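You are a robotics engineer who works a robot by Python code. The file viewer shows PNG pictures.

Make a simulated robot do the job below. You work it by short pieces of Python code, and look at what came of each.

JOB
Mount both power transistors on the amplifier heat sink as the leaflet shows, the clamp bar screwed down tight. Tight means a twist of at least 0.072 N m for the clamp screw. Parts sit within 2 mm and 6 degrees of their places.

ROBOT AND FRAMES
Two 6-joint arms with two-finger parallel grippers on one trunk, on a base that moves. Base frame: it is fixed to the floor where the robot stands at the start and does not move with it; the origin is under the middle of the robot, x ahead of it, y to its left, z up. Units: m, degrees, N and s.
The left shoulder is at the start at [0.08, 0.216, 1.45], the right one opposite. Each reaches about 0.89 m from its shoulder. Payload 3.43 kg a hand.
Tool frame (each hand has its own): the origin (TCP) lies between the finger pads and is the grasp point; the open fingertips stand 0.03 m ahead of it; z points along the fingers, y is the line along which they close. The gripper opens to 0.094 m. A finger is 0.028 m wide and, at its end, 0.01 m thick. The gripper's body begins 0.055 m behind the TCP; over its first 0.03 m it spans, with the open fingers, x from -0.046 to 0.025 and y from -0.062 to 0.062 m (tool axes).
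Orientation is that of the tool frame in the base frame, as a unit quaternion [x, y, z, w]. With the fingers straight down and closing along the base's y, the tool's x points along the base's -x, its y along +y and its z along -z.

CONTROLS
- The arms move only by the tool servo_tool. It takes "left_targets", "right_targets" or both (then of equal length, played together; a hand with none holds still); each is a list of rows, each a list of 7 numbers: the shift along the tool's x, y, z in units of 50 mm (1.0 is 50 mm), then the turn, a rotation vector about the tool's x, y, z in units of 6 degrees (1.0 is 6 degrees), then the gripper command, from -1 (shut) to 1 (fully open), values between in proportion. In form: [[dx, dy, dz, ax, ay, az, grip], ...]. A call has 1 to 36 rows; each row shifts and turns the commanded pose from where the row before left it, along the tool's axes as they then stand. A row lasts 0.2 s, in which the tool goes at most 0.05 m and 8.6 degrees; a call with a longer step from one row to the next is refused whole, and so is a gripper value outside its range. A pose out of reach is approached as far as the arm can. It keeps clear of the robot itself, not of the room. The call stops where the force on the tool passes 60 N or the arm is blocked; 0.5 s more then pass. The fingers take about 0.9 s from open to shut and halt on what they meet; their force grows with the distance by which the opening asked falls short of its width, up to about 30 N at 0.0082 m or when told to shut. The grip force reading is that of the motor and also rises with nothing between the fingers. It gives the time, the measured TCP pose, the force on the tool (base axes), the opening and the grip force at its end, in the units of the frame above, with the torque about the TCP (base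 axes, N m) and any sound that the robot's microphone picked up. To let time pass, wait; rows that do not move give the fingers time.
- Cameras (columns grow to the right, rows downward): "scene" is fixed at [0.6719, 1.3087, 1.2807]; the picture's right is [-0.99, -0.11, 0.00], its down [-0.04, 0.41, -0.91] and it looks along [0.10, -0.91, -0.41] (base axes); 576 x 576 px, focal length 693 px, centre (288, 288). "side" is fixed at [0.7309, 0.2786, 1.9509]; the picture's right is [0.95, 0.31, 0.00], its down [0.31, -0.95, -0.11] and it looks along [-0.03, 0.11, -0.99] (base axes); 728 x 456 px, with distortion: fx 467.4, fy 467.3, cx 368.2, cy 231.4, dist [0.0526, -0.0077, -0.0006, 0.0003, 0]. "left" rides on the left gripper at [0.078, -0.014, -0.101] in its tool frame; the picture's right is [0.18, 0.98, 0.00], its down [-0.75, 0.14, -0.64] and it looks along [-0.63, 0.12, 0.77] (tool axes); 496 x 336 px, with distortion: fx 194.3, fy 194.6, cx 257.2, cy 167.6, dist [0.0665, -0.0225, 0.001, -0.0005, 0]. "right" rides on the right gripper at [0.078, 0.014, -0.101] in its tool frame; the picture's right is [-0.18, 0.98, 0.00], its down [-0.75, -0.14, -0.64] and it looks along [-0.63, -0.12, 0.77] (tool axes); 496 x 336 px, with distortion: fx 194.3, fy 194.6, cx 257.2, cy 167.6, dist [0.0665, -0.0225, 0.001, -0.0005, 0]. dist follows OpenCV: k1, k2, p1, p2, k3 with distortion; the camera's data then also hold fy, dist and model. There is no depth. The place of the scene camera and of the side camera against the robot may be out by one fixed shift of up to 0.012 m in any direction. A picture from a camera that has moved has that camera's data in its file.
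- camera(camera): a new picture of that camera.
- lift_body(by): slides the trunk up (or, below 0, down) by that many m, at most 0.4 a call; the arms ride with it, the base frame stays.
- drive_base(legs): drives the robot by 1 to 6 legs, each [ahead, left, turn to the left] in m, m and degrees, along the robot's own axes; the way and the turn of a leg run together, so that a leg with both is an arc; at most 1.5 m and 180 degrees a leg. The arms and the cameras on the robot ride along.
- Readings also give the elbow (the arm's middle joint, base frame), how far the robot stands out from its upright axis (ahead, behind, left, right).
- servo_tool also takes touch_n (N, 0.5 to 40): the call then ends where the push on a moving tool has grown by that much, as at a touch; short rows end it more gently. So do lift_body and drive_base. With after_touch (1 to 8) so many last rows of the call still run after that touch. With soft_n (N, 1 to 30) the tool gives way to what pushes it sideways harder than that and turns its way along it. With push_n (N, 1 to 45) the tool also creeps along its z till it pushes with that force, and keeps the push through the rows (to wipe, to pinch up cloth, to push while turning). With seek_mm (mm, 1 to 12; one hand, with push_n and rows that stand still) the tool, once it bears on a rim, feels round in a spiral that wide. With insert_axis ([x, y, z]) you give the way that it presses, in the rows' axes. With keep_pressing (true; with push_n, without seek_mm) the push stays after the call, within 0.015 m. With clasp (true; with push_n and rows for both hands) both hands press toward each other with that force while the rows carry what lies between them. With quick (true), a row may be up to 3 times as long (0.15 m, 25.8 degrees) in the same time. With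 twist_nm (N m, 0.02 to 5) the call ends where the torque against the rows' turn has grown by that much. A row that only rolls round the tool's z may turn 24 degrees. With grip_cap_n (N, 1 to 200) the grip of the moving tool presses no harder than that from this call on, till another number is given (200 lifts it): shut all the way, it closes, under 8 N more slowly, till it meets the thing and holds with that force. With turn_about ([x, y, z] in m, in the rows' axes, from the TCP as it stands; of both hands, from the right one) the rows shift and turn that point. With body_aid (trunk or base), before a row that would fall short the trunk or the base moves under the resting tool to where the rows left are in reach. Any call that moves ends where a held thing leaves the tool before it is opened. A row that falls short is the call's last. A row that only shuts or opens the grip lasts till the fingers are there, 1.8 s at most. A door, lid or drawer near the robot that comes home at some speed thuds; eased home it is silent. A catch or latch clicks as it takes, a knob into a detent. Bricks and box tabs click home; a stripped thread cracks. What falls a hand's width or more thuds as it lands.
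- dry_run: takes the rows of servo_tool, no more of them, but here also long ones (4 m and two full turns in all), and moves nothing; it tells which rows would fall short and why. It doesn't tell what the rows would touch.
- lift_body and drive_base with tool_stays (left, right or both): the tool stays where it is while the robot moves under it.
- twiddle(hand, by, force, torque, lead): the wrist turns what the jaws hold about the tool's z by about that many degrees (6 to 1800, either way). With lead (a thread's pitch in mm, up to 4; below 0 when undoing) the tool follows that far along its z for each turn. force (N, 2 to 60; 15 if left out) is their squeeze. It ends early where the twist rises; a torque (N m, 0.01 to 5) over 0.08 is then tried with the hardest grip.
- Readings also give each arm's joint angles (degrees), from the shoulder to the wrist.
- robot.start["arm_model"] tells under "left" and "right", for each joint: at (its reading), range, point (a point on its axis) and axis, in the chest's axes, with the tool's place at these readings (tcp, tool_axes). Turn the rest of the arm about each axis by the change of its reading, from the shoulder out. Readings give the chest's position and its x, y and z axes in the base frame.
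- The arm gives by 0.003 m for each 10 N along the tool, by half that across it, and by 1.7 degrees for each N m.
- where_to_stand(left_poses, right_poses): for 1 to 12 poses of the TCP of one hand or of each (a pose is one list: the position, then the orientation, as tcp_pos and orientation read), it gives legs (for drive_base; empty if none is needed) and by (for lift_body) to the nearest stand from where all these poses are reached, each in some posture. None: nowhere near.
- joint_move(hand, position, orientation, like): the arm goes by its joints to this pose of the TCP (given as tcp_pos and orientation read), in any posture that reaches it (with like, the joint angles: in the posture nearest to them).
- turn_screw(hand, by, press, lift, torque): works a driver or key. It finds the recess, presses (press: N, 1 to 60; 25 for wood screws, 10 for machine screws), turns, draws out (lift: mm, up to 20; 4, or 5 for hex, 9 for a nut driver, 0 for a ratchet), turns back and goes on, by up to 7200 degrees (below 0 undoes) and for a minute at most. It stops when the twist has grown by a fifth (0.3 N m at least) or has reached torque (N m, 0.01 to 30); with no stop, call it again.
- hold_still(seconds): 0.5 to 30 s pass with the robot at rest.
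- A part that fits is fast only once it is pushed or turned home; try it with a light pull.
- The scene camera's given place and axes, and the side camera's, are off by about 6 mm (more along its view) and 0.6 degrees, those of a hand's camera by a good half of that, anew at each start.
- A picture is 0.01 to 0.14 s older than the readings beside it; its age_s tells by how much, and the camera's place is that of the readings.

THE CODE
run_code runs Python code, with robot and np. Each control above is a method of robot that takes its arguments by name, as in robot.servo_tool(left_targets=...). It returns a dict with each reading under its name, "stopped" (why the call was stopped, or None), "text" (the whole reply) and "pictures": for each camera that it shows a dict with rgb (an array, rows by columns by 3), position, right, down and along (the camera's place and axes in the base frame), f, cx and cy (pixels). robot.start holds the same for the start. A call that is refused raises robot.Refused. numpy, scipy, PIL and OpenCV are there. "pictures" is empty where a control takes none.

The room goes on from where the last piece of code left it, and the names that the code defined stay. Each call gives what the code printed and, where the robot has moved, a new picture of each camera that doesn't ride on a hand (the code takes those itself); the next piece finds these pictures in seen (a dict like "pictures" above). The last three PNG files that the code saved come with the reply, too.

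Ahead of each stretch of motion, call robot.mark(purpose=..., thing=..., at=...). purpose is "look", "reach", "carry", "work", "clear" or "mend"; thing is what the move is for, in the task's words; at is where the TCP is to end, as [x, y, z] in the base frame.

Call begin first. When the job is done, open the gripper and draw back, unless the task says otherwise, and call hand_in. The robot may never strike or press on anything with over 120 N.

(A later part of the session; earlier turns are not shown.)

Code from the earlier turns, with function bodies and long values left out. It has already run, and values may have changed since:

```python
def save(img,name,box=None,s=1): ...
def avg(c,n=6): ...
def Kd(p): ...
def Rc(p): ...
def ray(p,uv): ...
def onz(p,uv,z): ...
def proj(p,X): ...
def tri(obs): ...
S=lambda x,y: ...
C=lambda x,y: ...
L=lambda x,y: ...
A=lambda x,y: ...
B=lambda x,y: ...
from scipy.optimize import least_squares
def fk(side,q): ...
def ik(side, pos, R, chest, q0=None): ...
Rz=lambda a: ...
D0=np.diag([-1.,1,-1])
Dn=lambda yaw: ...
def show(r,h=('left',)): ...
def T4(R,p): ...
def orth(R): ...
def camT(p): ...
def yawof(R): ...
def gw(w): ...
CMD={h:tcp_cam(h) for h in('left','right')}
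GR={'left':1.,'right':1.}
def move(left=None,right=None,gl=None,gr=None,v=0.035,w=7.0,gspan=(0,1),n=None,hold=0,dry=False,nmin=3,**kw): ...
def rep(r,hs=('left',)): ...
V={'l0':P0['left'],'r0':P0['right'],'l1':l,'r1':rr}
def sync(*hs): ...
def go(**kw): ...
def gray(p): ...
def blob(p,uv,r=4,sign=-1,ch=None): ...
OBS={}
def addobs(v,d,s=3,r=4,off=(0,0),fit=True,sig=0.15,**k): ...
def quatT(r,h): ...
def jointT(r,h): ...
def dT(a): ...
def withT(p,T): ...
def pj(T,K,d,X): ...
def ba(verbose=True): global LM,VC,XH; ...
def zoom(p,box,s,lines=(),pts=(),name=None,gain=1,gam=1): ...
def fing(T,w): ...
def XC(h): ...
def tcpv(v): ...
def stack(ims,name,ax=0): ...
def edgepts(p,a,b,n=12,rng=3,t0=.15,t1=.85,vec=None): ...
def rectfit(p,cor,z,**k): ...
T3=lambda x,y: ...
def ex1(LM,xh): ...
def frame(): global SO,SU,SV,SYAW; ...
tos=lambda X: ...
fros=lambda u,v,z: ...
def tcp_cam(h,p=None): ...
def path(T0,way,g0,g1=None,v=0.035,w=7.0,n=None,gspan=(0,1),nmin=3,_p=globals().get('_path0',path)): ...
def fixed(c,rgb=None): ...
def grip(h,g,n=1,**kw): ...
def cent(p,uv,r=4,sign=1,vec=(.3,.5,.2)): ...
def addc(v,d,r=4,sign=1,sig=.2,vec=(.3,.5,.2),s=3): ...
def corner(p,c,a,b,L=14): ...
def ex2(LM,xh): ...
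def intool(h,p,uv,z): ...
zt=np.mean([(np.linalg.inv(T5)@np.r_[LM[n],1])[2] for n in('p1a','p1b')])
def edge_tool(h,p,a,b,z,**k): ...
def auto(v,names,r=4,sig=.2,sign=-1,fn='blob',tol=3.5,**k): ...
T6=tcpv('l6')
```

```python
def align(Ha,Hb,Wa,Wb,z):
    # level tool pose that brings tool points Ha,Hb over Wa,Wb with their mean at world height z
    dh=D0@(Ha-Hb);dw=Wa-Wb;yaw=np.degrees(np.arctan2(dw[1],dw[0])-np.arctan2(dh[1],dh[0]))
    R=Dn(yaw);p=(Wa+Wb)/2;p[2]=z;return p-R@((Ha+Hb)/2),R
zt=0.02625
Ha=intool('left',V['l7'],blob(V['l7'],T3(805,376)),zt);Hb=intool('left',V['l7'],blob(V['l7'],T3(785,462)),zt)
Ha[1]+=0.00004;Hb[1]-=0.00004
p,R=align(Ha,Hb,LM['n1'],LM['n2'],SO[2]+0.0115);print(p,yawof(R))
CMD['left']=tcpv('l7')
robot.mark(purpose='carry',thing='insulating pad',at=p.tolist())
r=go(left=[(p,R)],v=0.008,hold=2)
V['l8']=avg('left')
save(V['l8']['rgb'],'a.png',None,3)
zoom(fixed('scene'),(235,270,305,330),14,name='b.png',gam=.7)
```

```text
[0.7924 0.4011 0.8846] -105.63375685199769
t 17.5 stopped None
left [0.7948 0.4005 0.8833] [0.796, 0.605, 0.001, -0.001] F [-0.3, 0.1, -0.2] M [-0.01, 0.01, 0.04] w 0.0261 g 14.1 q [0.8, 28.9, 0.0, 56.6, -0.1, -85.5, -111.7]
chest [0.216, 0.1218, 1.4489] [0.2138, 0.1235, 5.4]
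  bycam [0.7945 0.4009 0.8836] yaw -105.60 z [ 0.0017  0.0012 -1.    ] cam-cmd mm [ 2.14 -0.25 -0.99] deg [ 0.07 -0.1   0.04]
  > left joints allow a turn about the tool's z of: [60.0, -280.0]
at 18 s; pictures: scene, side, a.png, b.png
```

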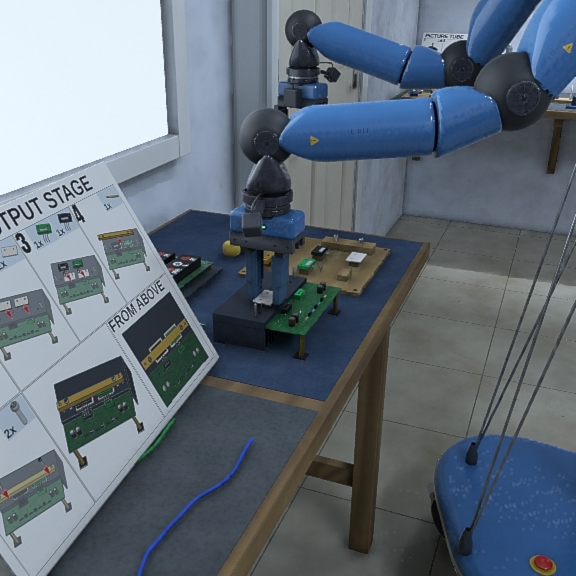

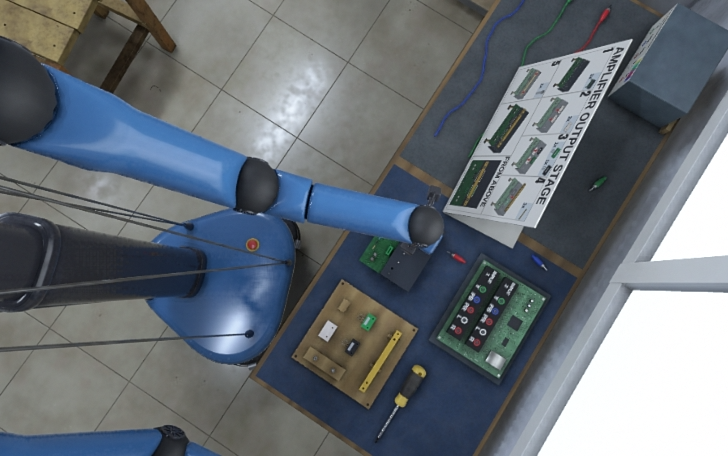

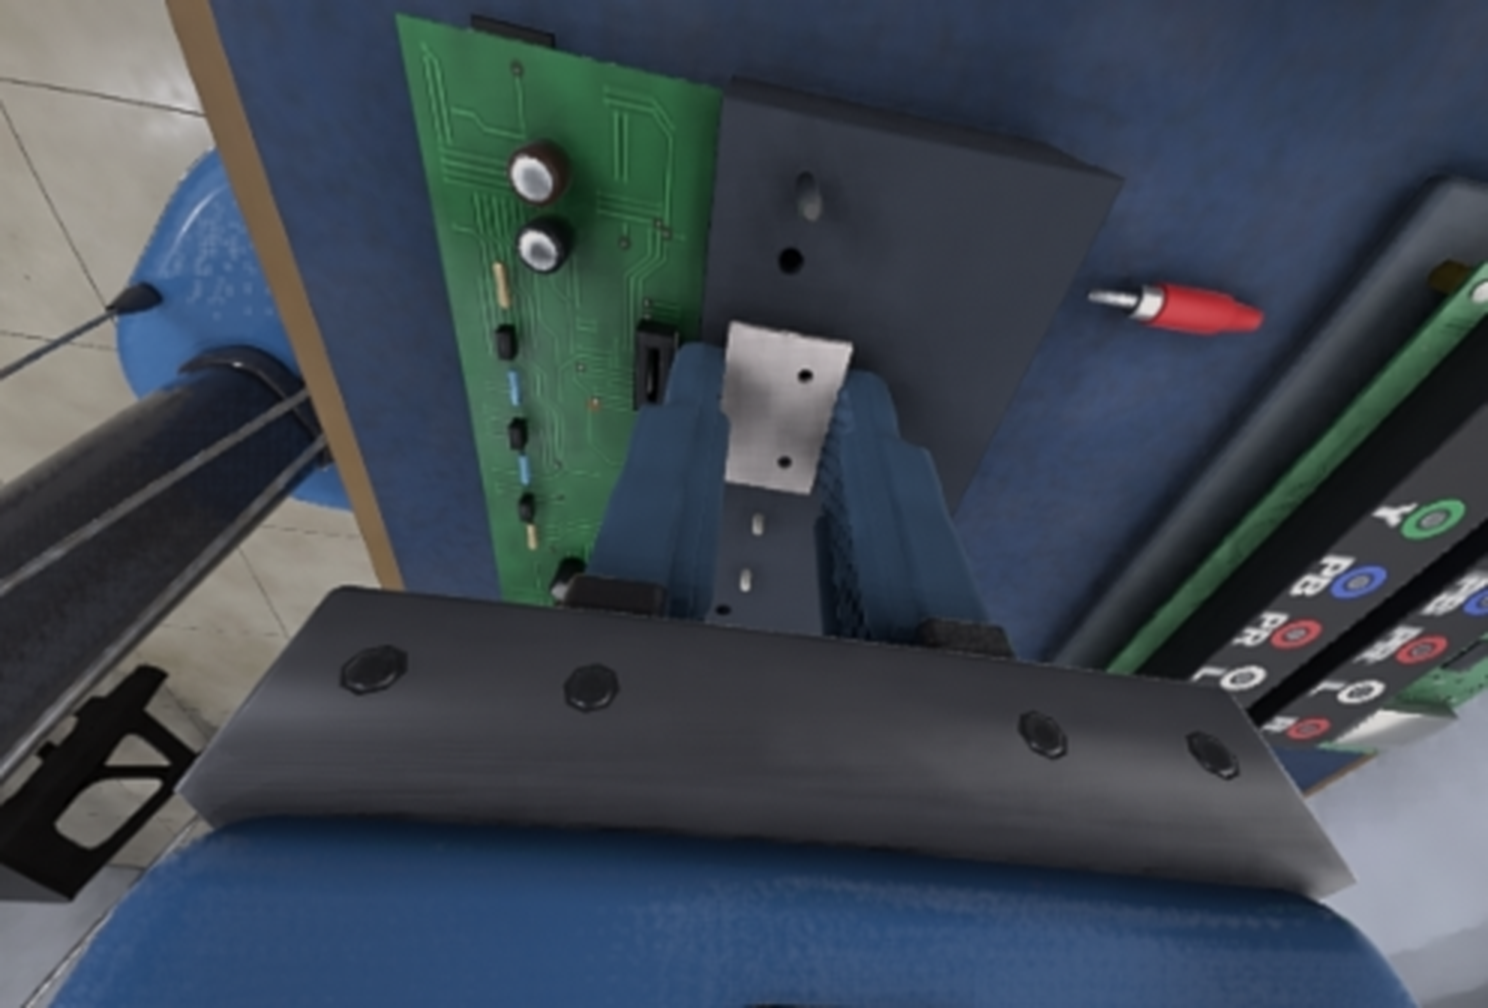

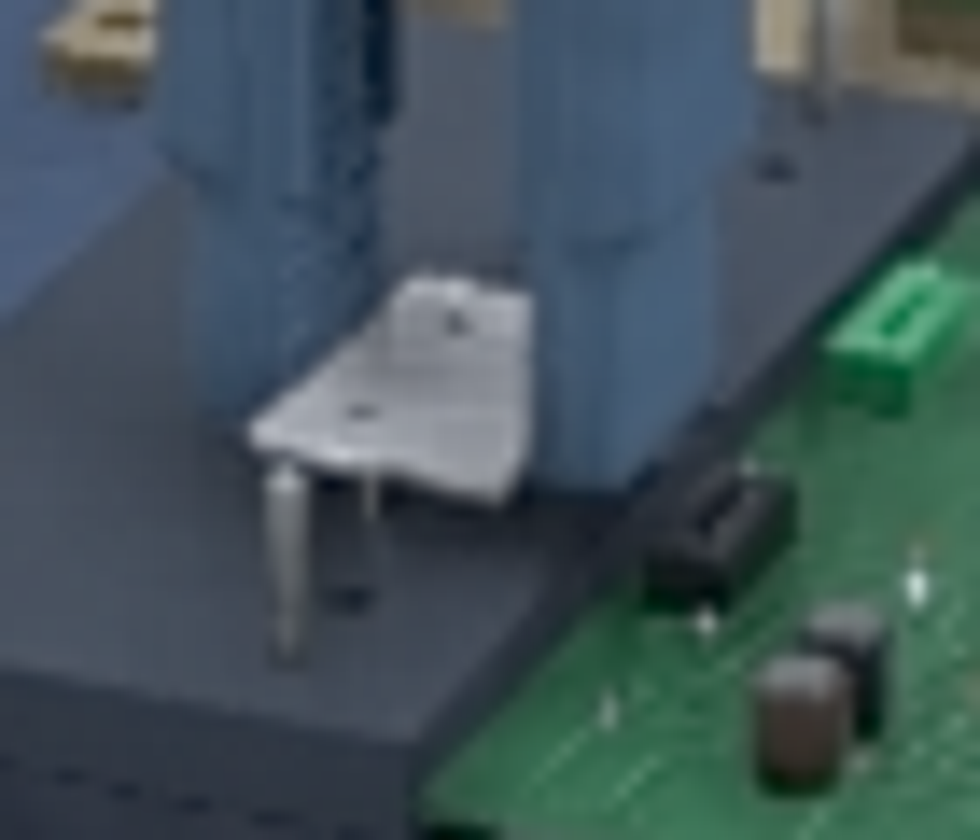

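```python
def corner3(v,n,a,b,L=14,sig=.25):
    q=VC[v] if v in VC else withT(V[v],tcp_cam('left',V[v])@XC('left'))
    f=lambda X:(proj(q,X)[0]+.5)*3-.5
    OBS[v,n]=(corner(V[v],f(LM[n]),f(LM[n]+a),f(LM[n]+b),L),sig)
auto('l8',['holeL'],r=7,sig=.12);auto('l8',['holeR'],r=4,sig=.15);auto('l8',['n3','n4'],r=6,sign=1,fn='cent')
auto('l8',['r1','r2','r3','r4'],r=9,sign=1,fn='cent',vec=(.5,0,.5),sig=.35);auto('l8',['cu'],r=3,sign=1,fn='cent',vec=(1,-.6,0),sig=.3)
corner3('l8','pcbNL',-SV*.01,SU*.01)
ba(False);frame()
def resid(v): print(v,{n:np.round(proj(VC[v],LM[n])[0]-OBS[vv,n][0],2).tolist() for vv,n in OBS if vv==v and n in LM})
resid('l8');resid('l7')
T=tcpv('l8');print(tos(T[:3,3]),yawof(T[:3,:3])-SYAW)
for H_,n in((Ha,'n1'),(Hb,'n2')): print(tos(T[:3,:3]@H_+T[:3,3]),tos(LM[n]))
T=tcpv('l7')
for H_,n in((Ha,'n1'),(Hb,'n2')): print('l7',tos(T[:3,:3]@H_+T[:3,3]))
print(tcp_cam('left')[:3,3]*1e3,tcpv('l8')[:3,3]*1e3)
```

```text
corner far [-0.1261 -1.9758]
cost 49.40665407677327 XH {'l': array([-0.3332, -0.134 ,  8.2548,  0.021 ,  0.0483,  0.1137]), 'r': array([-0.382 ,  2.3715,  0.3438,  0.0489,  0.166 ,  0.1957])} sig [0.2791 0.4784 0.4846 0.0914 0.0776 0.0856 1.2776 1.6173 1.1369 0.2587 0.1682 0.1221]
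l8 {'holeL': [-0.06, 0.12], 'holeR': [0.09, -0.02], 'n3': [0.07, -0.08], 'n4': [-0.04, -0.13], 'r1': [0.23, -0.05], 'r2': [-0.04, -0.01], 'r3': [0.06, 0.44], 'r4': [0.05, 0.04], 'cu': [-0.01, 0.1], 'pcbNL': [-0.05, -0.3]}
l7 {'holeL': [0.04, -0.08], 'holeR': [0.06, -0.04], 'n4': [-0.05, 0.01], 'c2': [0.21, 0.43], 'cu': [0.05, -0.01], 'r1': [-0.17, 0.31], 'r2': [0.02, 0.05], 'r4': [-0.15, -0.37], 'pcbNL': [-0.13, -0.02], 'pcbNR': [-0.03, 0.1], 'gL': [-0.21, 0.22]}
[ 2.0631 26.7137 37.5225] -90.37238654419603
[ 7.1917 38.6563 11.3077] [ 4.8648 39.1106  4.3328]
[ 7.2087 14.2485 11.2449] [ 4.8603 14.7588  4.338 ]
l7 [ 2.372  39.9343 33.6687]
l7 [ 2.6131 15.5275 33.648 ]
[794.5054 400.8773 883.593 ] [794.4873 400.1316 884.0224]
at 18 s; pictures: none, as the robot has not moved
```

```python
def rel(h,d,yaw=0,about=None):
    T=CMD[h];R=Rz(yaw)@T[:3,:3];p=T[:3,3]+np.array(d)
    return [(p,R)]
def suv(u,v,z=0): return (SU*u+SV*v+np.array([0,0,z]))/1e3
def pnp(v,h='left'):
    ns=[n for vv,n in OBS if vv==v and n in LM];X=np.array([LM[n] for n in ns]);uv=np.array([OBS[v,n][0] for n in ns]);sg=np.array([OBS[v,n][1] for n in ns])
    T0=tcp_cam(h,V[v]);K,d=Kd(V[v]);Xc=XC(h)
    f=lambda a:np.r_[((pj(T0@dT(a)@Xc,K,d,X)-uv)/sg[:,None]).ravel(),a/np.r_[[.7]*3,[.1]*3]]
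    s=least_squares(f,np.zeros(6),loss='soft_l1',f_scale=2);VC[v]=withT(V[v],T0@dT(s.x)@Xc);print(v,'pnp',np.round(s.x,2),'cost %.1f'%s.cost);return T0@dT(s.x)
def look8(v):
    V[v]=avg('left',8)
    for it in range(2):
        auto(v,['holeL'],r=7,sig=.12);auto(v,['holeR'],r=4,sig=.15);auto(v,['n3','n4'],r=6,sign=1,fn='cent')
        auto(v,['r1','r2','r3','r4'],r=9,sign=1,fn='cent',vec=(.5,0,.5),sig=.35);auto(v,['cu'],r=3,sign=1,fn='cent',vec=(1,-.6,0),sig=.3)
        T=pnp(v)
    resid(v)
    for H_,n in((Ha,'n1'),(Hb,'n2')): print(tos(T[:3,:3]@H_+T[:3,3]),tos(LM[n]))
    return T
r=go(left=rel('left',suv(-2.3,0.48,-0.5)),n=2,hold=3)
T=look8('l9')
```

```text
t 18.6 stopped None
left [0.7928 0.4014 0.8832] [0.796, 0.605, 0.001, -0.001] F [-0.4, -0.2, -0.3] M [-0.03, -0.04, -0.05] w 0.0261 g 13.4 q [1.0, 28.4, 0.0, 57.4, 0.0, -85.8, -111.9]
chest [0.2161, 0.1219, 1.4489] [0.2138, 0.1235, 5.4]
  bycam [0.7921 0.4007 0.8841] yaw -105.53 z [ 0.0002 -0.0002 -1.    ] cam-cmd mm [ 1.87 -1.47  0.04] deg [-0.01 -0.01  0.1 ]
  > left joints allow a turn about the tool's z of: [60.0, -280.0]
l9 pnp [ 0.75 -0.38  0.56  0.03  0.02 -0.01] cost 4.1
l9 pnp [ 0.76 -0.38  0.56  0.03  0.02 -0.01] cost 4.1
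l9 {'holeL': [0.01, -0.02], 'holeR': [0.04, -0.04], 'n3': [0.15, -0.2], 'n4': [-0.16, 0.14], 'r1': [0.01, 0.16], 'r2': [0.19, 0.33], 'r3': [-0.08, 0.09], 'r4': [-0.29, -0.36], 'cu': [-0.13, 0.06]}
[ 4.3503 39.3128 10.8079] [ 4.8648 39.1106  4.3328]
[ 4.3889 14.9049 10.8027] [ 4.8603 14.7588  4.338 ]
at 19 s; pictures: scene, side
```

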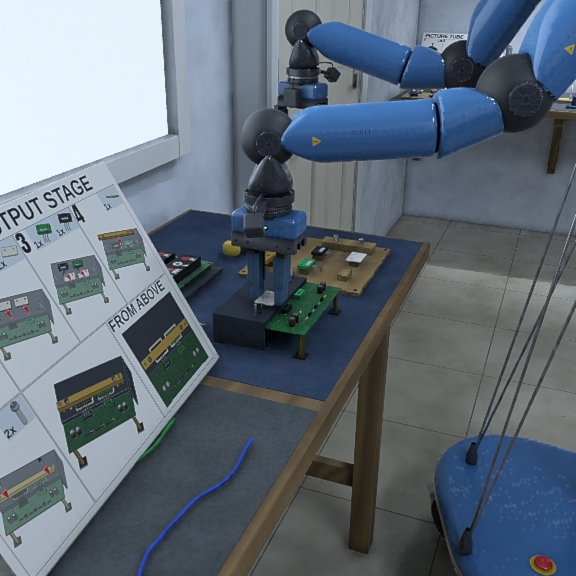

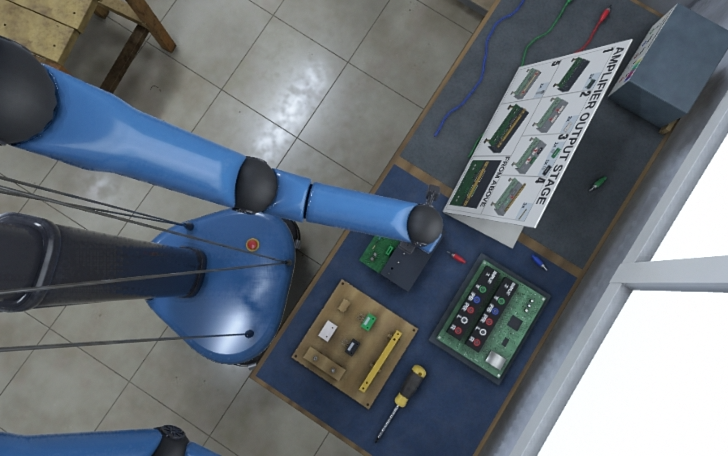

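```python
def steps(h,ds,g=None,hold=0,**kw):
    R=CMD[h][:3,:3];g=GR[h] if g is None else g
    rows=[[*map(float,R.T@np.array(d)/0.05),0,0,0,float(g)] for d in ds]+[[0,0,0,0,0,0,float(g)]]*hold
    r=robot.servo_tool(**{h+'_targets':rows},**kw);CMD[h]=T4(R,CMD[h][:3,3]+np.sum(ds,0));GR[h]=g;rep(r,[h]);return r
r=steps('left',[suv(.4,-.15,-.8)]+[suv(0,0,-1)]*6,touch_n=3,hold=2)
T=look8('l10')
stack([zoom(V['l10'],(225,95,305,185),10,gam=.7),zoom(fixed('scene'),(240,275,295,330),16,gam=.7)],'a.png',1)
```

```text
t 20.8 stopped stopped in row 8 (left hand): the force on the tool changed by as much as was asked; the commanded pose now lies on the row's line, as far along as the tool got
left [0.7925 0.401  0.8787] [0.796, 0.605, 0.0, -0.001] F [-0.6, 0.2, 1.2] M [0.04, 0.02, 0.0] w 0.0261 g 14.1 q [1.0, 28.8, 0.0, 55.8, -0.1, -84.6, -111.9]
chest [0.2158, 0.1218, 1.4488] [0.2138, 0.1235, 5.4]
  bycam [0.7927 0.4026 0.8778] yaw -105.51 z [-0.0008  0.0023 -1.    ] cam-cmd mm [2.05 0.64 0.54] deg [0.13 0.05 0.12]
  > left joints allow a turn about the tool's z of: [60.0, -280.0]
  > stopped in row 8 (left hand): the force on the tool changed by as much as was asked; the commanded pose now lies on the row's line, as far along as the tool got
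far l10 holeR [3.6526 0.9365]
l10 pnp [-1.34 -0.17 -0.11  0.04 -0.01  0.01] cost 4.3
l10 pnp [-1.41 -0.2   0.04  0.07  0.01  0.09] cost 19.7
l10 {'holeL': [0.06, -0.03], 'n3': [0.15, -0.08], 'n4': [0.03, 0.09], 'r1': [-0.05, 0.56], 'r2': [0.2, -0.05], 'r3': [0.09, 0.51], 'r4': [-0.26, 0.24], 'cu': [0.07, 0.09], 'holeR': [-1.23, -0.21]}
[ 4.5026 39.1244  5.0423] [ 4.8648 39.1106  4.3328]
[ 4.5059 14.7165  4.9867] [ 4.8603 14.7588  4.338 ]
at 21 s; pictures: scene, side, a.png
```

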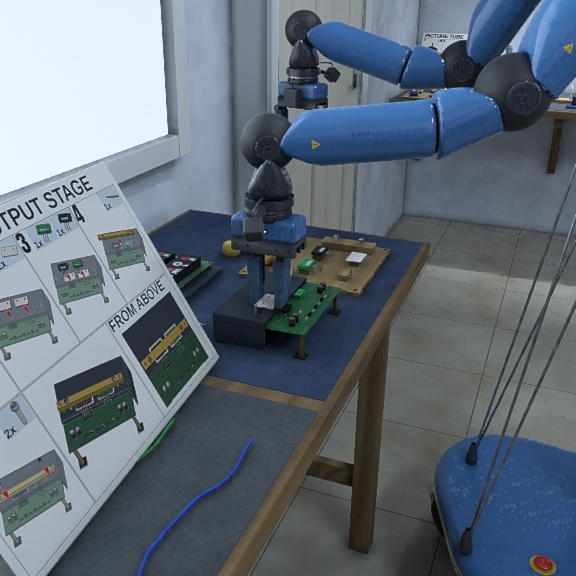

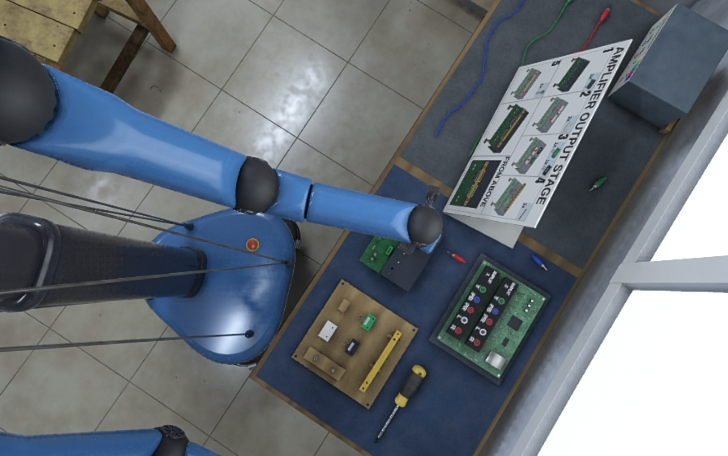

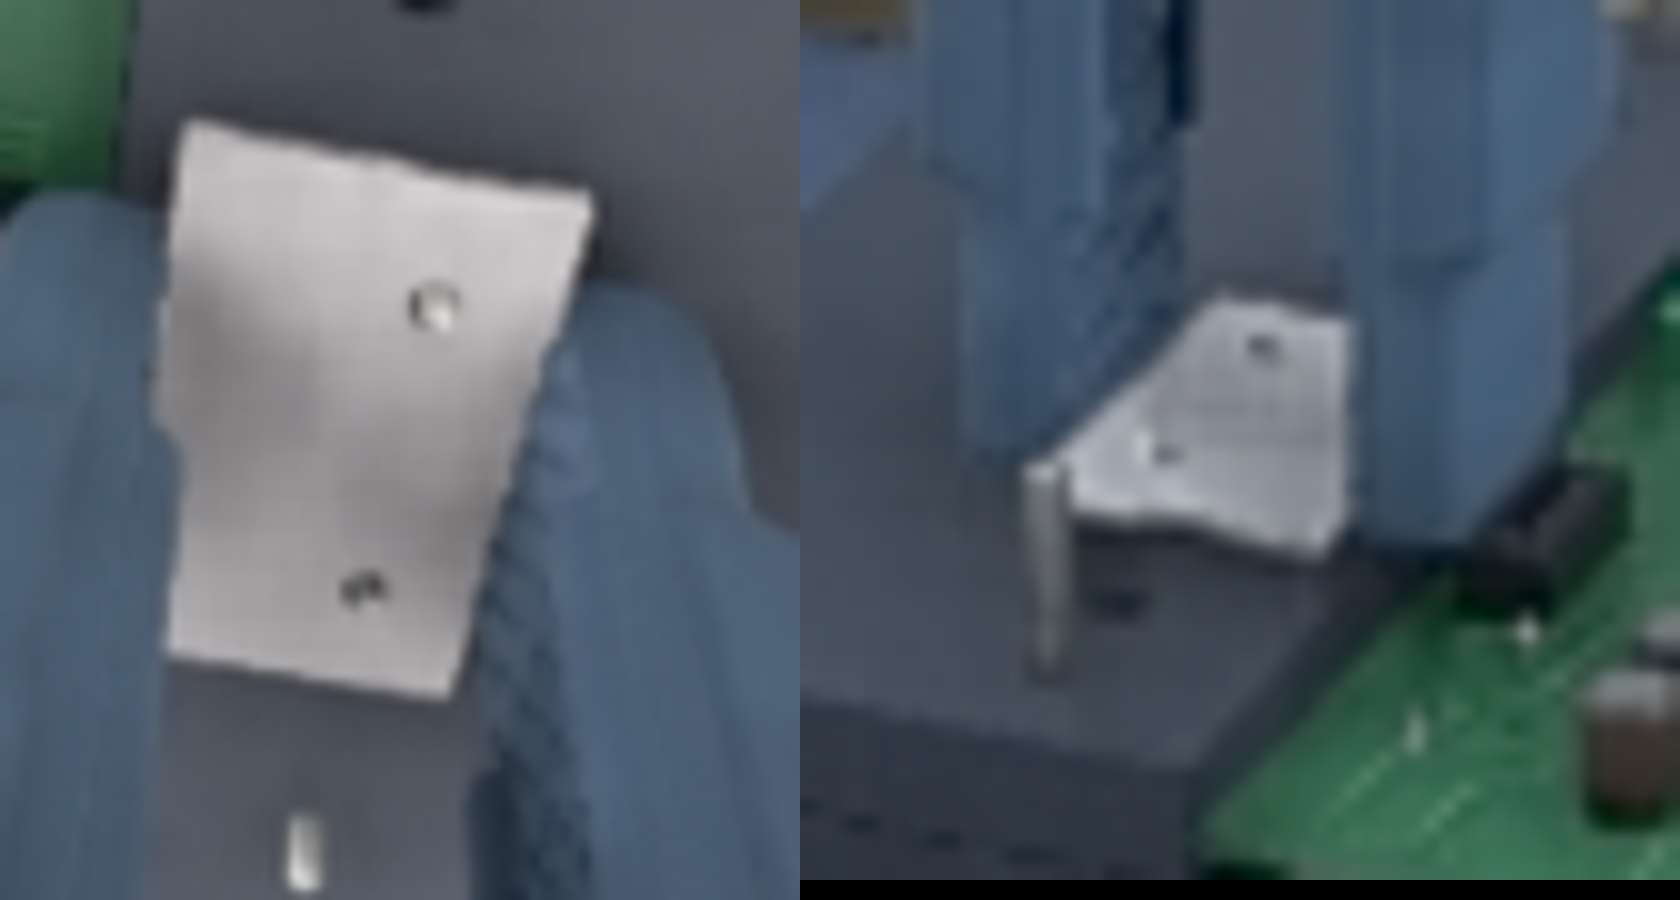

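```python
del OBS['l10','holeR'];T=pnp('l10')
for H_,n in((Ha,'n1'),(Hb,'n2')): print(tos(T[:3,:3]@H_+T[:3,3]),tos(LM[n]))
cs=[(731,321),(852,342),(810,493),(712,479)]
for v in('l9','l10'):
    print(v,edge_tool('left',V[v],cs[0],cs[1],.026,n=24,t0=.1,t1=.9),edge_tool('left',V[v],cs[3],cs[2],.025,n=24,t0=.2,t1=.9))
def circ(c,r,n=24): return [np.array(c)+r*np.array([np.cos(a),np.sin(a),0]) for a in np.linspace(0,2*np.pi,n+1)]
def pin(n,z): c=LM[n].copy();c[2]=SO[2]+z;return c
stack([zoom(VC['l9'],(240,115,280,205),14),zoom(VC['l10'],(240,115,280,205),14),zoom(VC['l10'],(240,115,280,205),14,[circ(pin(n,z),.0013) for n in('n1','n2','n3') for z in(0,.008)])],'a.png',1)
```

```text
l10 pnp [-1.33 -0.17 -0.11  0.04 -0.01  0.01] cost 4.3
[ 4.5263 39.1986  5.1903] [ 4.8648 39.1106  4.3328]
[ 4.5643 14.7907  5.1448] [ 4.8603 14.7588  4.338 ]
l9 (array([21.16,  0.07, 26.  ]), np.float64(90.59)) (array([-20.59,   1.98,  25.  ]), np.float64(91.32))
l10 (array([21.07,  0.08, 26.  ]), np.float64(90.86)) (array([-20.6 ,   1.98,  25.  ]), np.float64(91.37))
at 21 s; pictures: a.png
```

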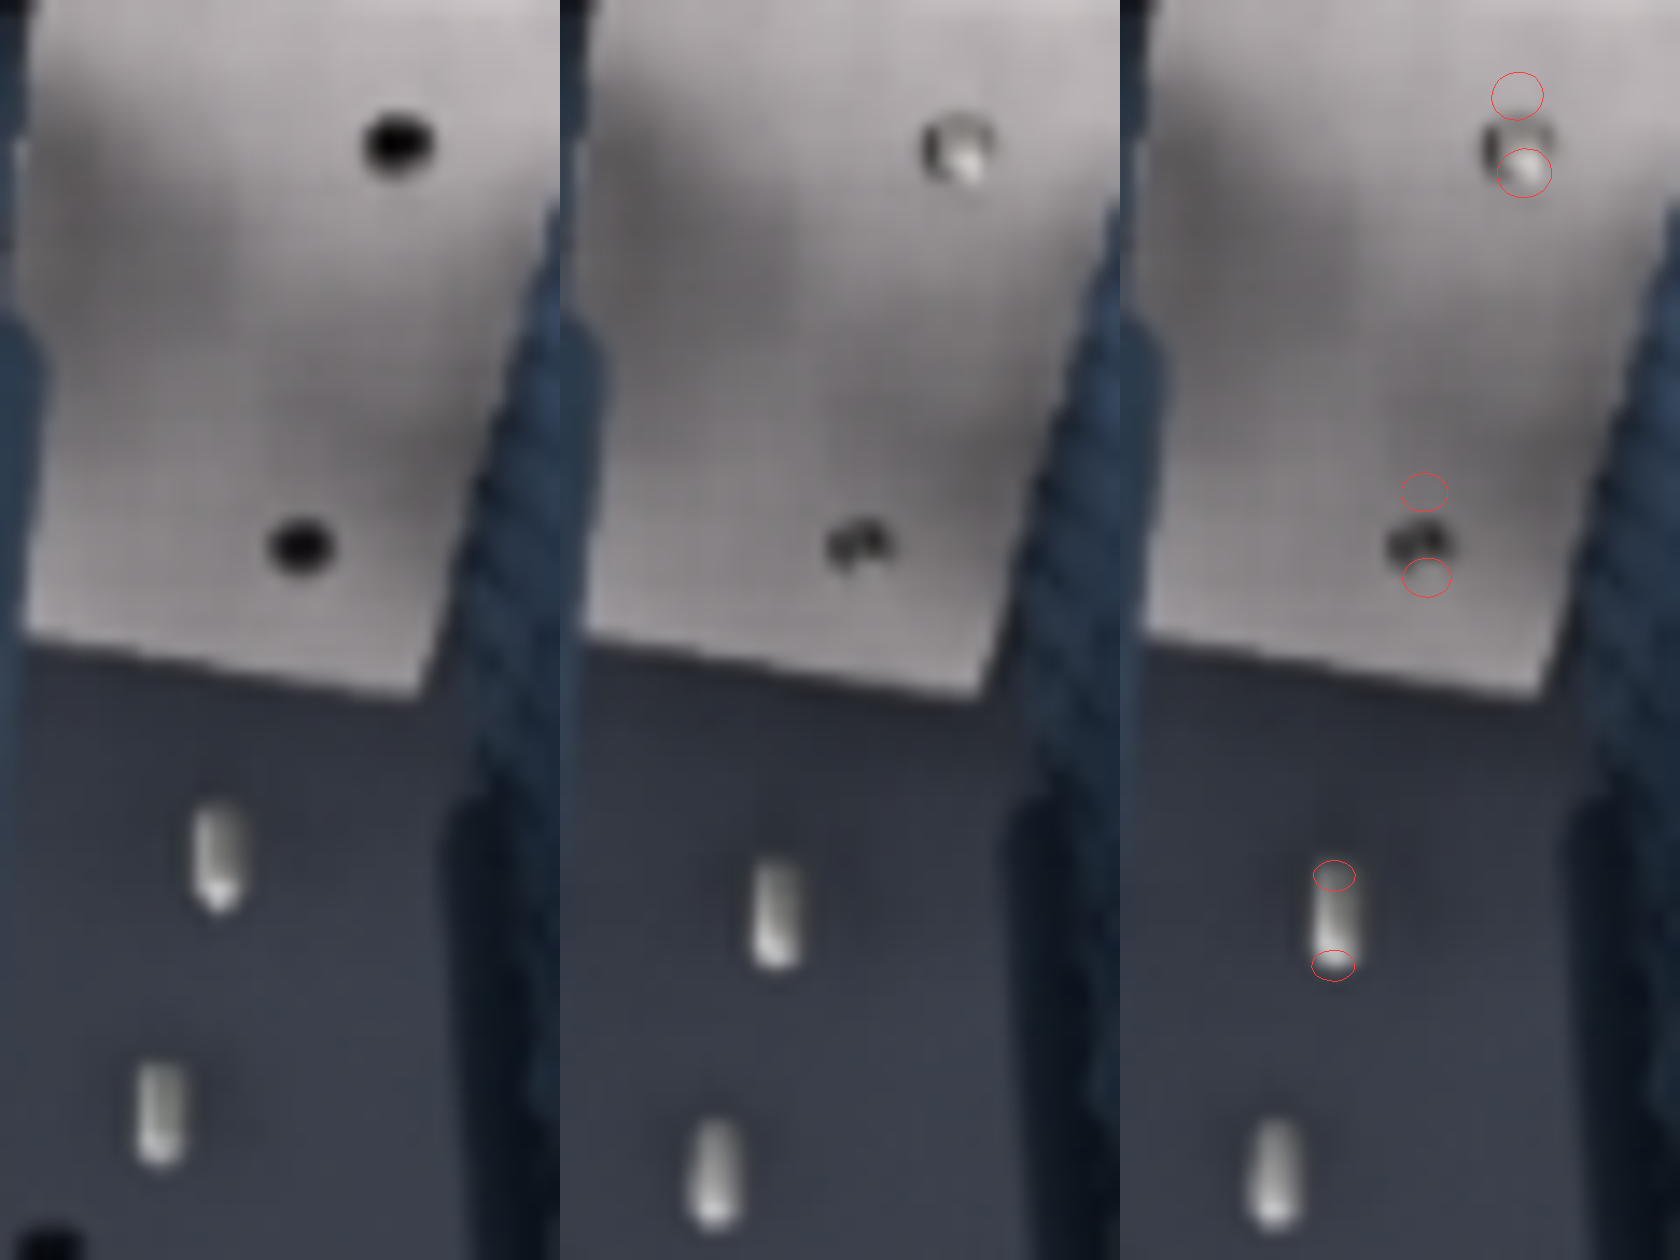

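```python
robot.mark(purpose='clear',thing='insulating pad',at=[0.7925,0.401,0.879])
r=grip('left',gw(0.036))
V['l11']=avg('left')
stack([zoom(V['l11'],(225,95,305,185),10,gam=.7),zoom(fixed('scene'),(240,275,295,330),16,gam=.7)],'a.png',1)
```

```text
t 21.6 stopped None
left [0.7925 0.401  0.8787] [0.797, 0.604, 0.0, -0.001] F [-0.6, 0.2, 0.7] M [0.03, 0.02, -0.04] w 0.0366 g 0.4 q [1.0, 28.8, 0.0, 55.7, -0.1, -84.6, -111.9]
chest [0.2157, 0.1219, 1.4489] [0.2138, 0.1235, 5.4]
  bycam [0.7926 0.4025 0.8778] yaw -105.52 z [-0.0014  0.0024 -1.    ] cam-cmd mm [1.98 0.54 0.54] deg [0.14 0.08 0.12]
  > left joints allow a turn about the tool's z of: [60.0, -280.0]
at 22 s; pictures: scene, side, a.png
```

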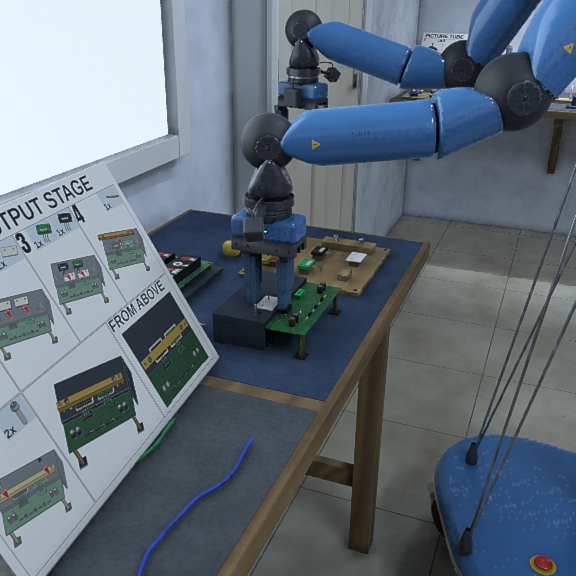

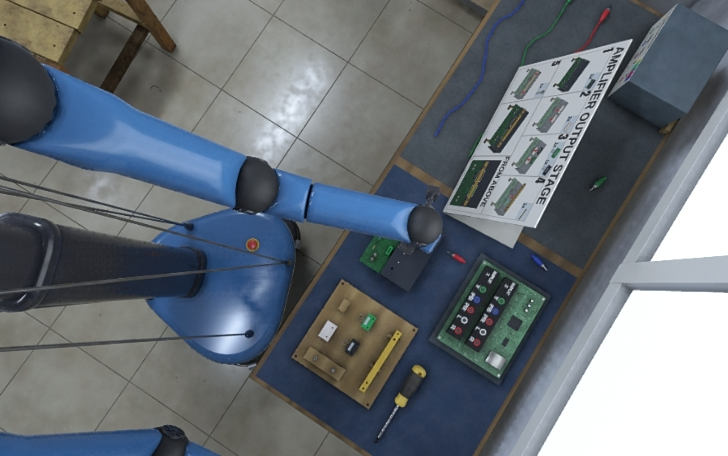

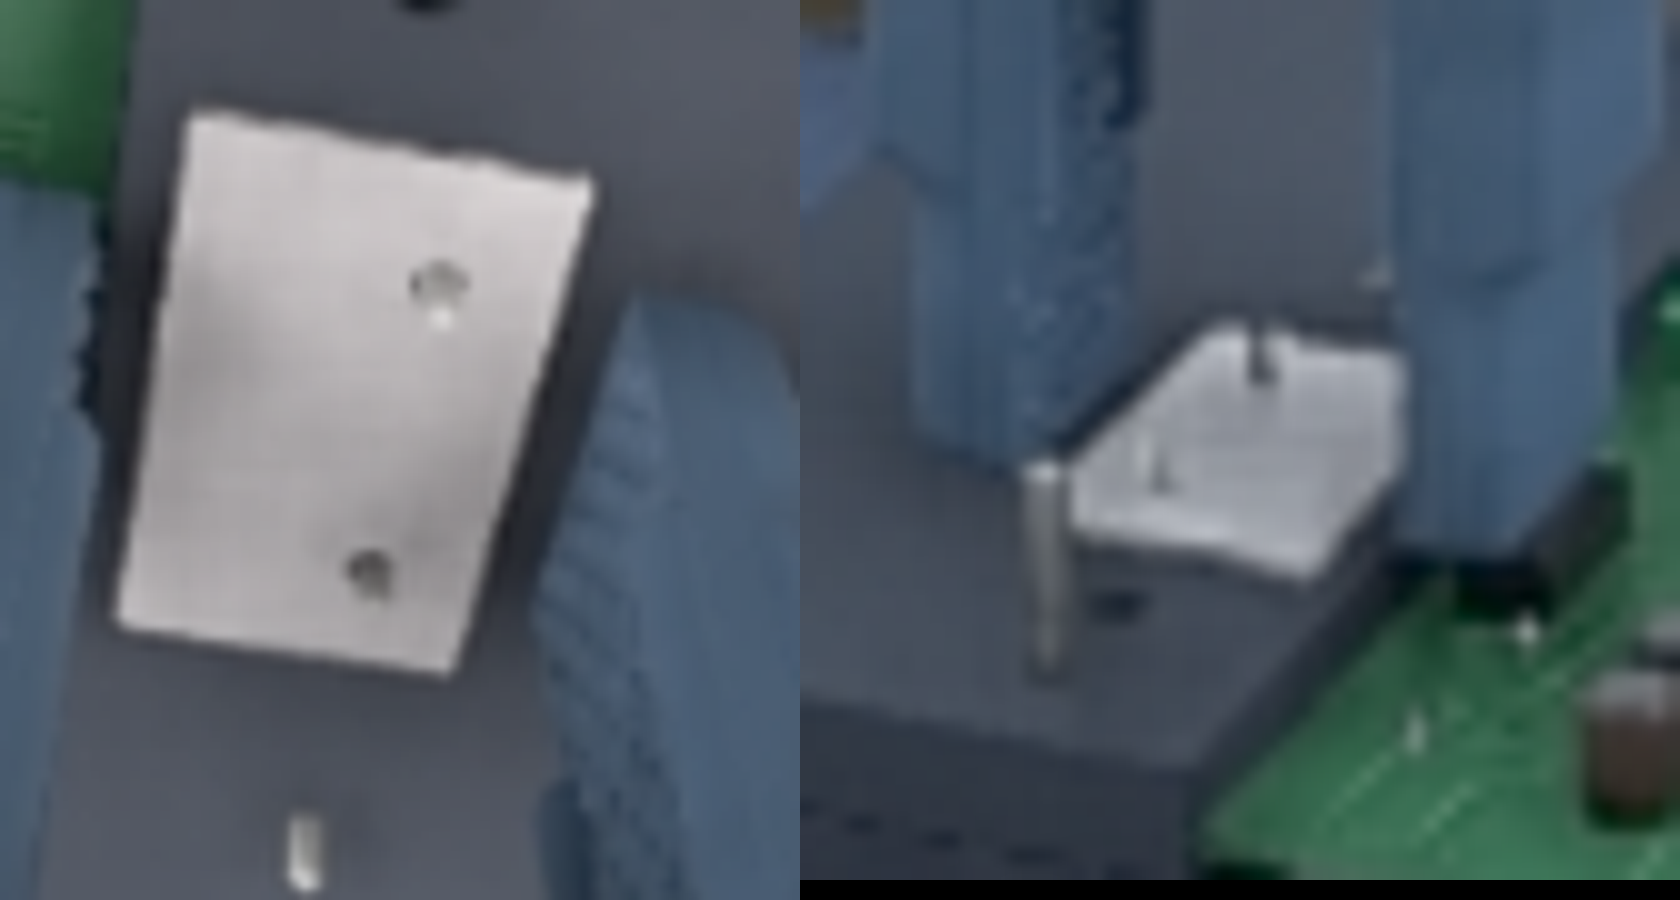

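```python
VC['l11']=withT(V['l11'],camT(VC['l10']))
Z=lambda x,y,b,s:(b[0]+(x+.5)/s-.5,b[1]+(y+.5)/s-.5)
for z in(1,2,3):
    c=rectfit(VC['l11'],[Z(x,y,(225,95),10) for x,y in((192,110),(595,180),(457,677),(116,626))],SO[2]+z/1e3)
    print(z,np.round([tos(np.r_[x,0])[:2] for x in c],2).tolist())
print(tos(tcpv('l10')[:3,3]))
# pad 2
Wa,Wb=LM['p2a'],LM['p2b']
p2,R2=align(np.array([.0122,.0049,.0263]),np.array([-.0122,.0049,.0263]),Wa,Wb,Wa[2]);print(p2,yawof(R2))
CMD['left']=tcpv('l10')
robot.mark(purpose='reach',thing='second insulating pad',at=p2.tolist())
p0=CMD['left'][:3,3]
r=go(left=[(p0+[0,0,.022],CMD['left'][:3,:3]),((0.765,0.345,0.918),R2),((0.695,0.185,0.905),R2),(p2+[0,0,.02],R2),(p2,R2)],gl=gw(0.040),gspan=(.3,1),v=0.03,hold=2)
V['l12']=avg('left');save(V['l12']['rgb'],'a.png',None,3)
zoom(fixed('scene'),(235,265,315,335),14,name='b.png',gam=.7)
```

```text
1 [[-13.45, 47.8], [14.07, 47.5], [13.76, 4.89], [-13.65, 4.88]]
2 [[-13.45, 48.21], [13.85, 47.92], [13.54, 5.65], [-13.65, 5.64]]
3 [[-13.45, 48.63], [13.62, 48.33], [13.32, 6.4], [-13.65, 6.4]]
[-0.5113 27.2702 31.4292]
[0.67   0.1321 0.8478] -105.06358783194537
t 24.9 stopped None
left [0.6689 0.1315 0.8494] [0.793, 0.609, 0.002, -0.001] F [-0.5, 0.8, -0.1] M [-0.01, -0.01, 0.0] w 0.0401 g 0.0 q [-33.7, 15.4, 0.0, 71.2, -0.2, -86.6, -76.6]
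chest [0.216, 0.1218, 1.4489] [0.2139, 0.1235, 5.4]
  bycam [0.6695 0.1323 0.8501] yaw -105.14 z [ 0.0019  0.0031 -1.    ] cam-cmd mm [-0.51  0.22  2.3 ] deg [ 0.18 -0.11 -0.07]
  > left joints allow a turn about the tool's z of: [90.0, -250.0]
at 25 s; pictures: scene, side, a.png, b.png
```

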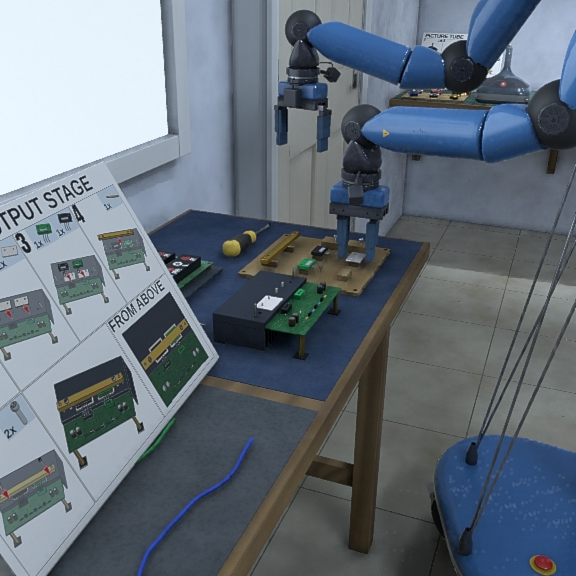

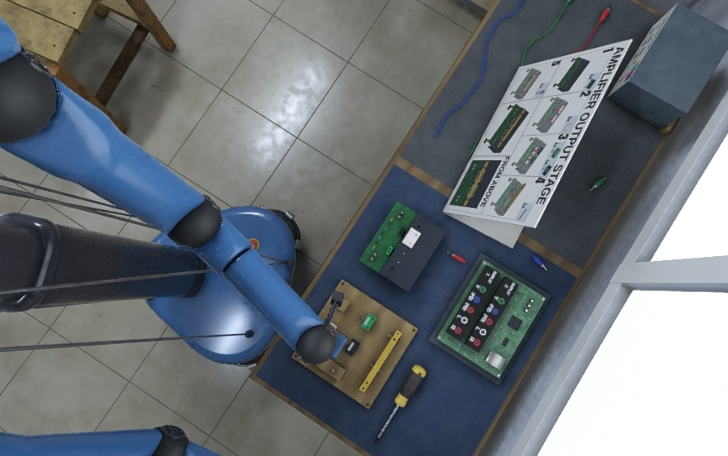

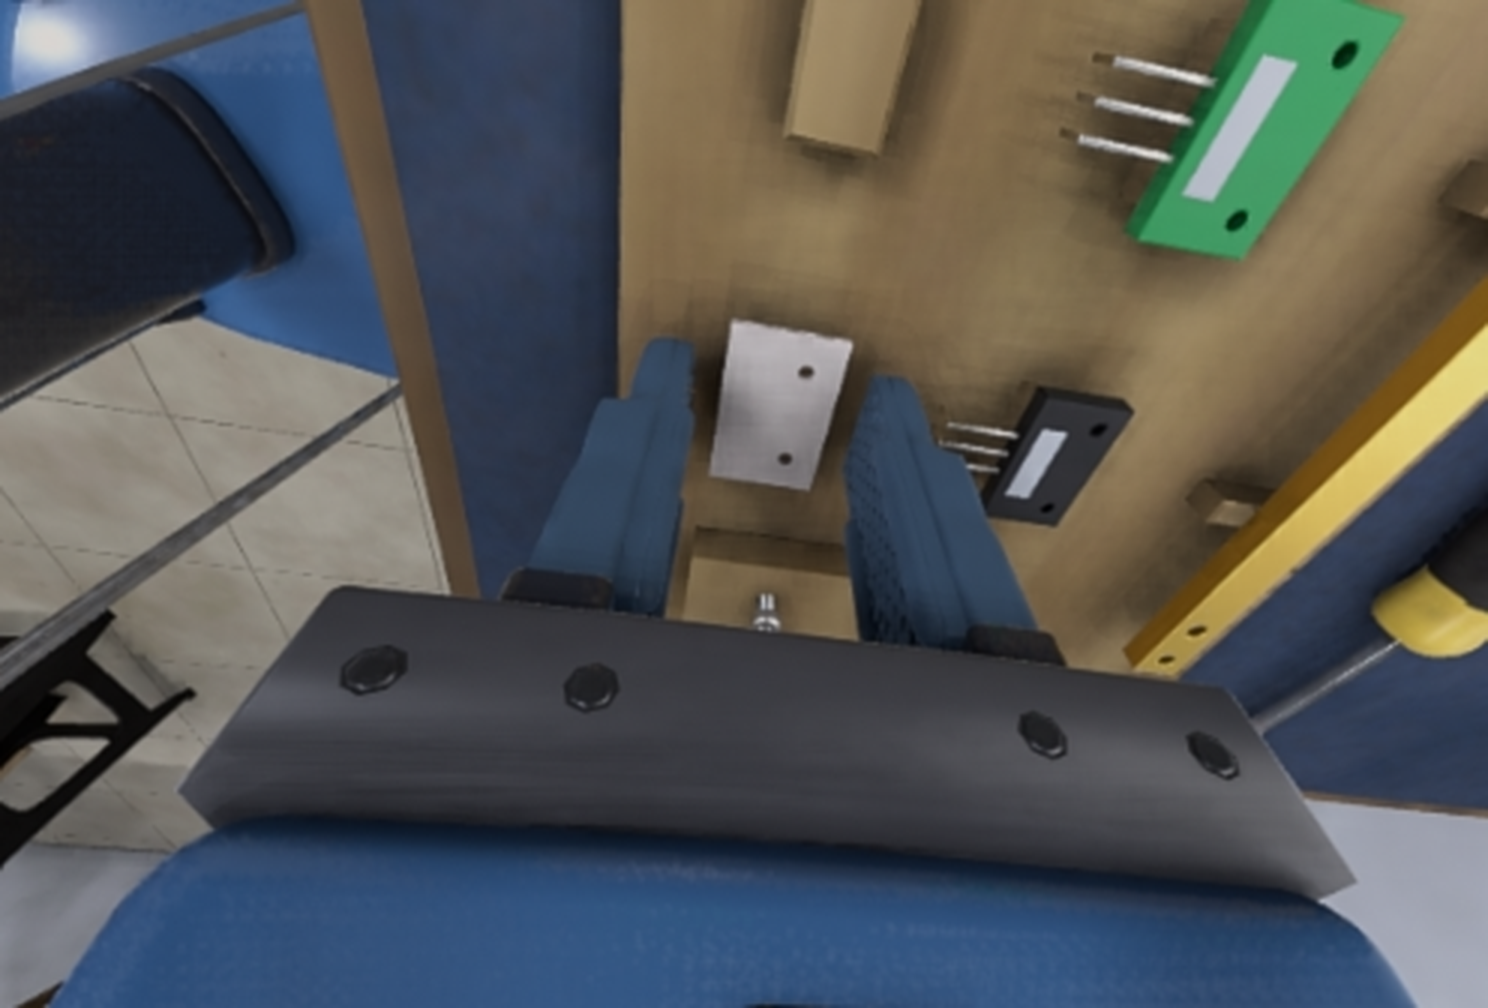

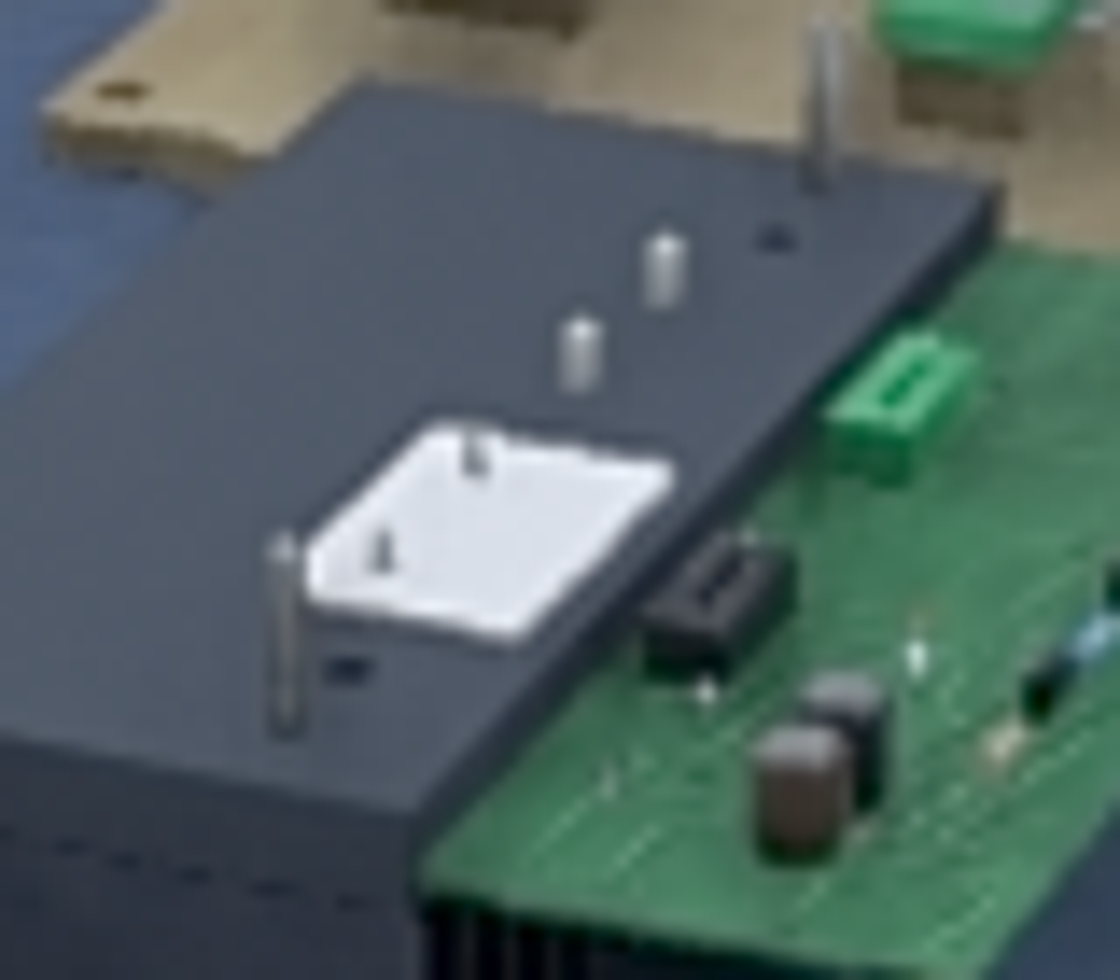

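```python
addobs('l12',dict(p2a=(806,372),p2b=(785,459),kb=(1048,508),ka=(1098,430),b3=(1197,631),b4=(1166,659)),r=4,sig=.2)
addobs('l12',dict(ga=(1345,54),gb=(1237,220)),r=8,sig=.25)
ba(False);frame();resid('l12')
T=tcpv('l12');print(T[:3,3],tcp_cam('left')[:3,3])
for n in('p2a','p2b'): print(n,LM[n],(np.linalg.inv(T)@np.r_[LM[n],1])[:3]*1e3)
print(LM['ga'],LM['gb'])
```

```text
cost 59.7480227226064 XH {'l': array([-0.3136, -0.1844,  8.2183, -0.0108,  0.0469,  0.1016]), 'r': array([-0.4359,  2.3565,  0.1036,  0.0215,  0.1506,  0.2156])} sig [0.2697 0.4493 0.4642 0.079  0.0711 0.0774 1.24   1.5811 1.1033 0.2553 0.1633 0.1199]
l12 {'p2a': [0.09, 0.12], 'p2b': [0.01, -0.04], 'b3': [0.02, 0.01], 'b4': [0.03, 0.0], 'ga': [-0.09, -0.08], 'gb': [-0.06, -0.06]}
[0.6695 0.1325 0.8495] [0.6695 0.1323 0.8501]
p2a [0.6779 0.1427 0.8218] [11.9243  5.4486 27.6821]
p2b [0.6716 0.119  0.8218] [-12.5918   5.4689  27.6449]
[0.7636 0.1919 0.8261] [0.7573 0.1684 0.8261]
at 25 s; pictures: none, as the robot has not moved
```

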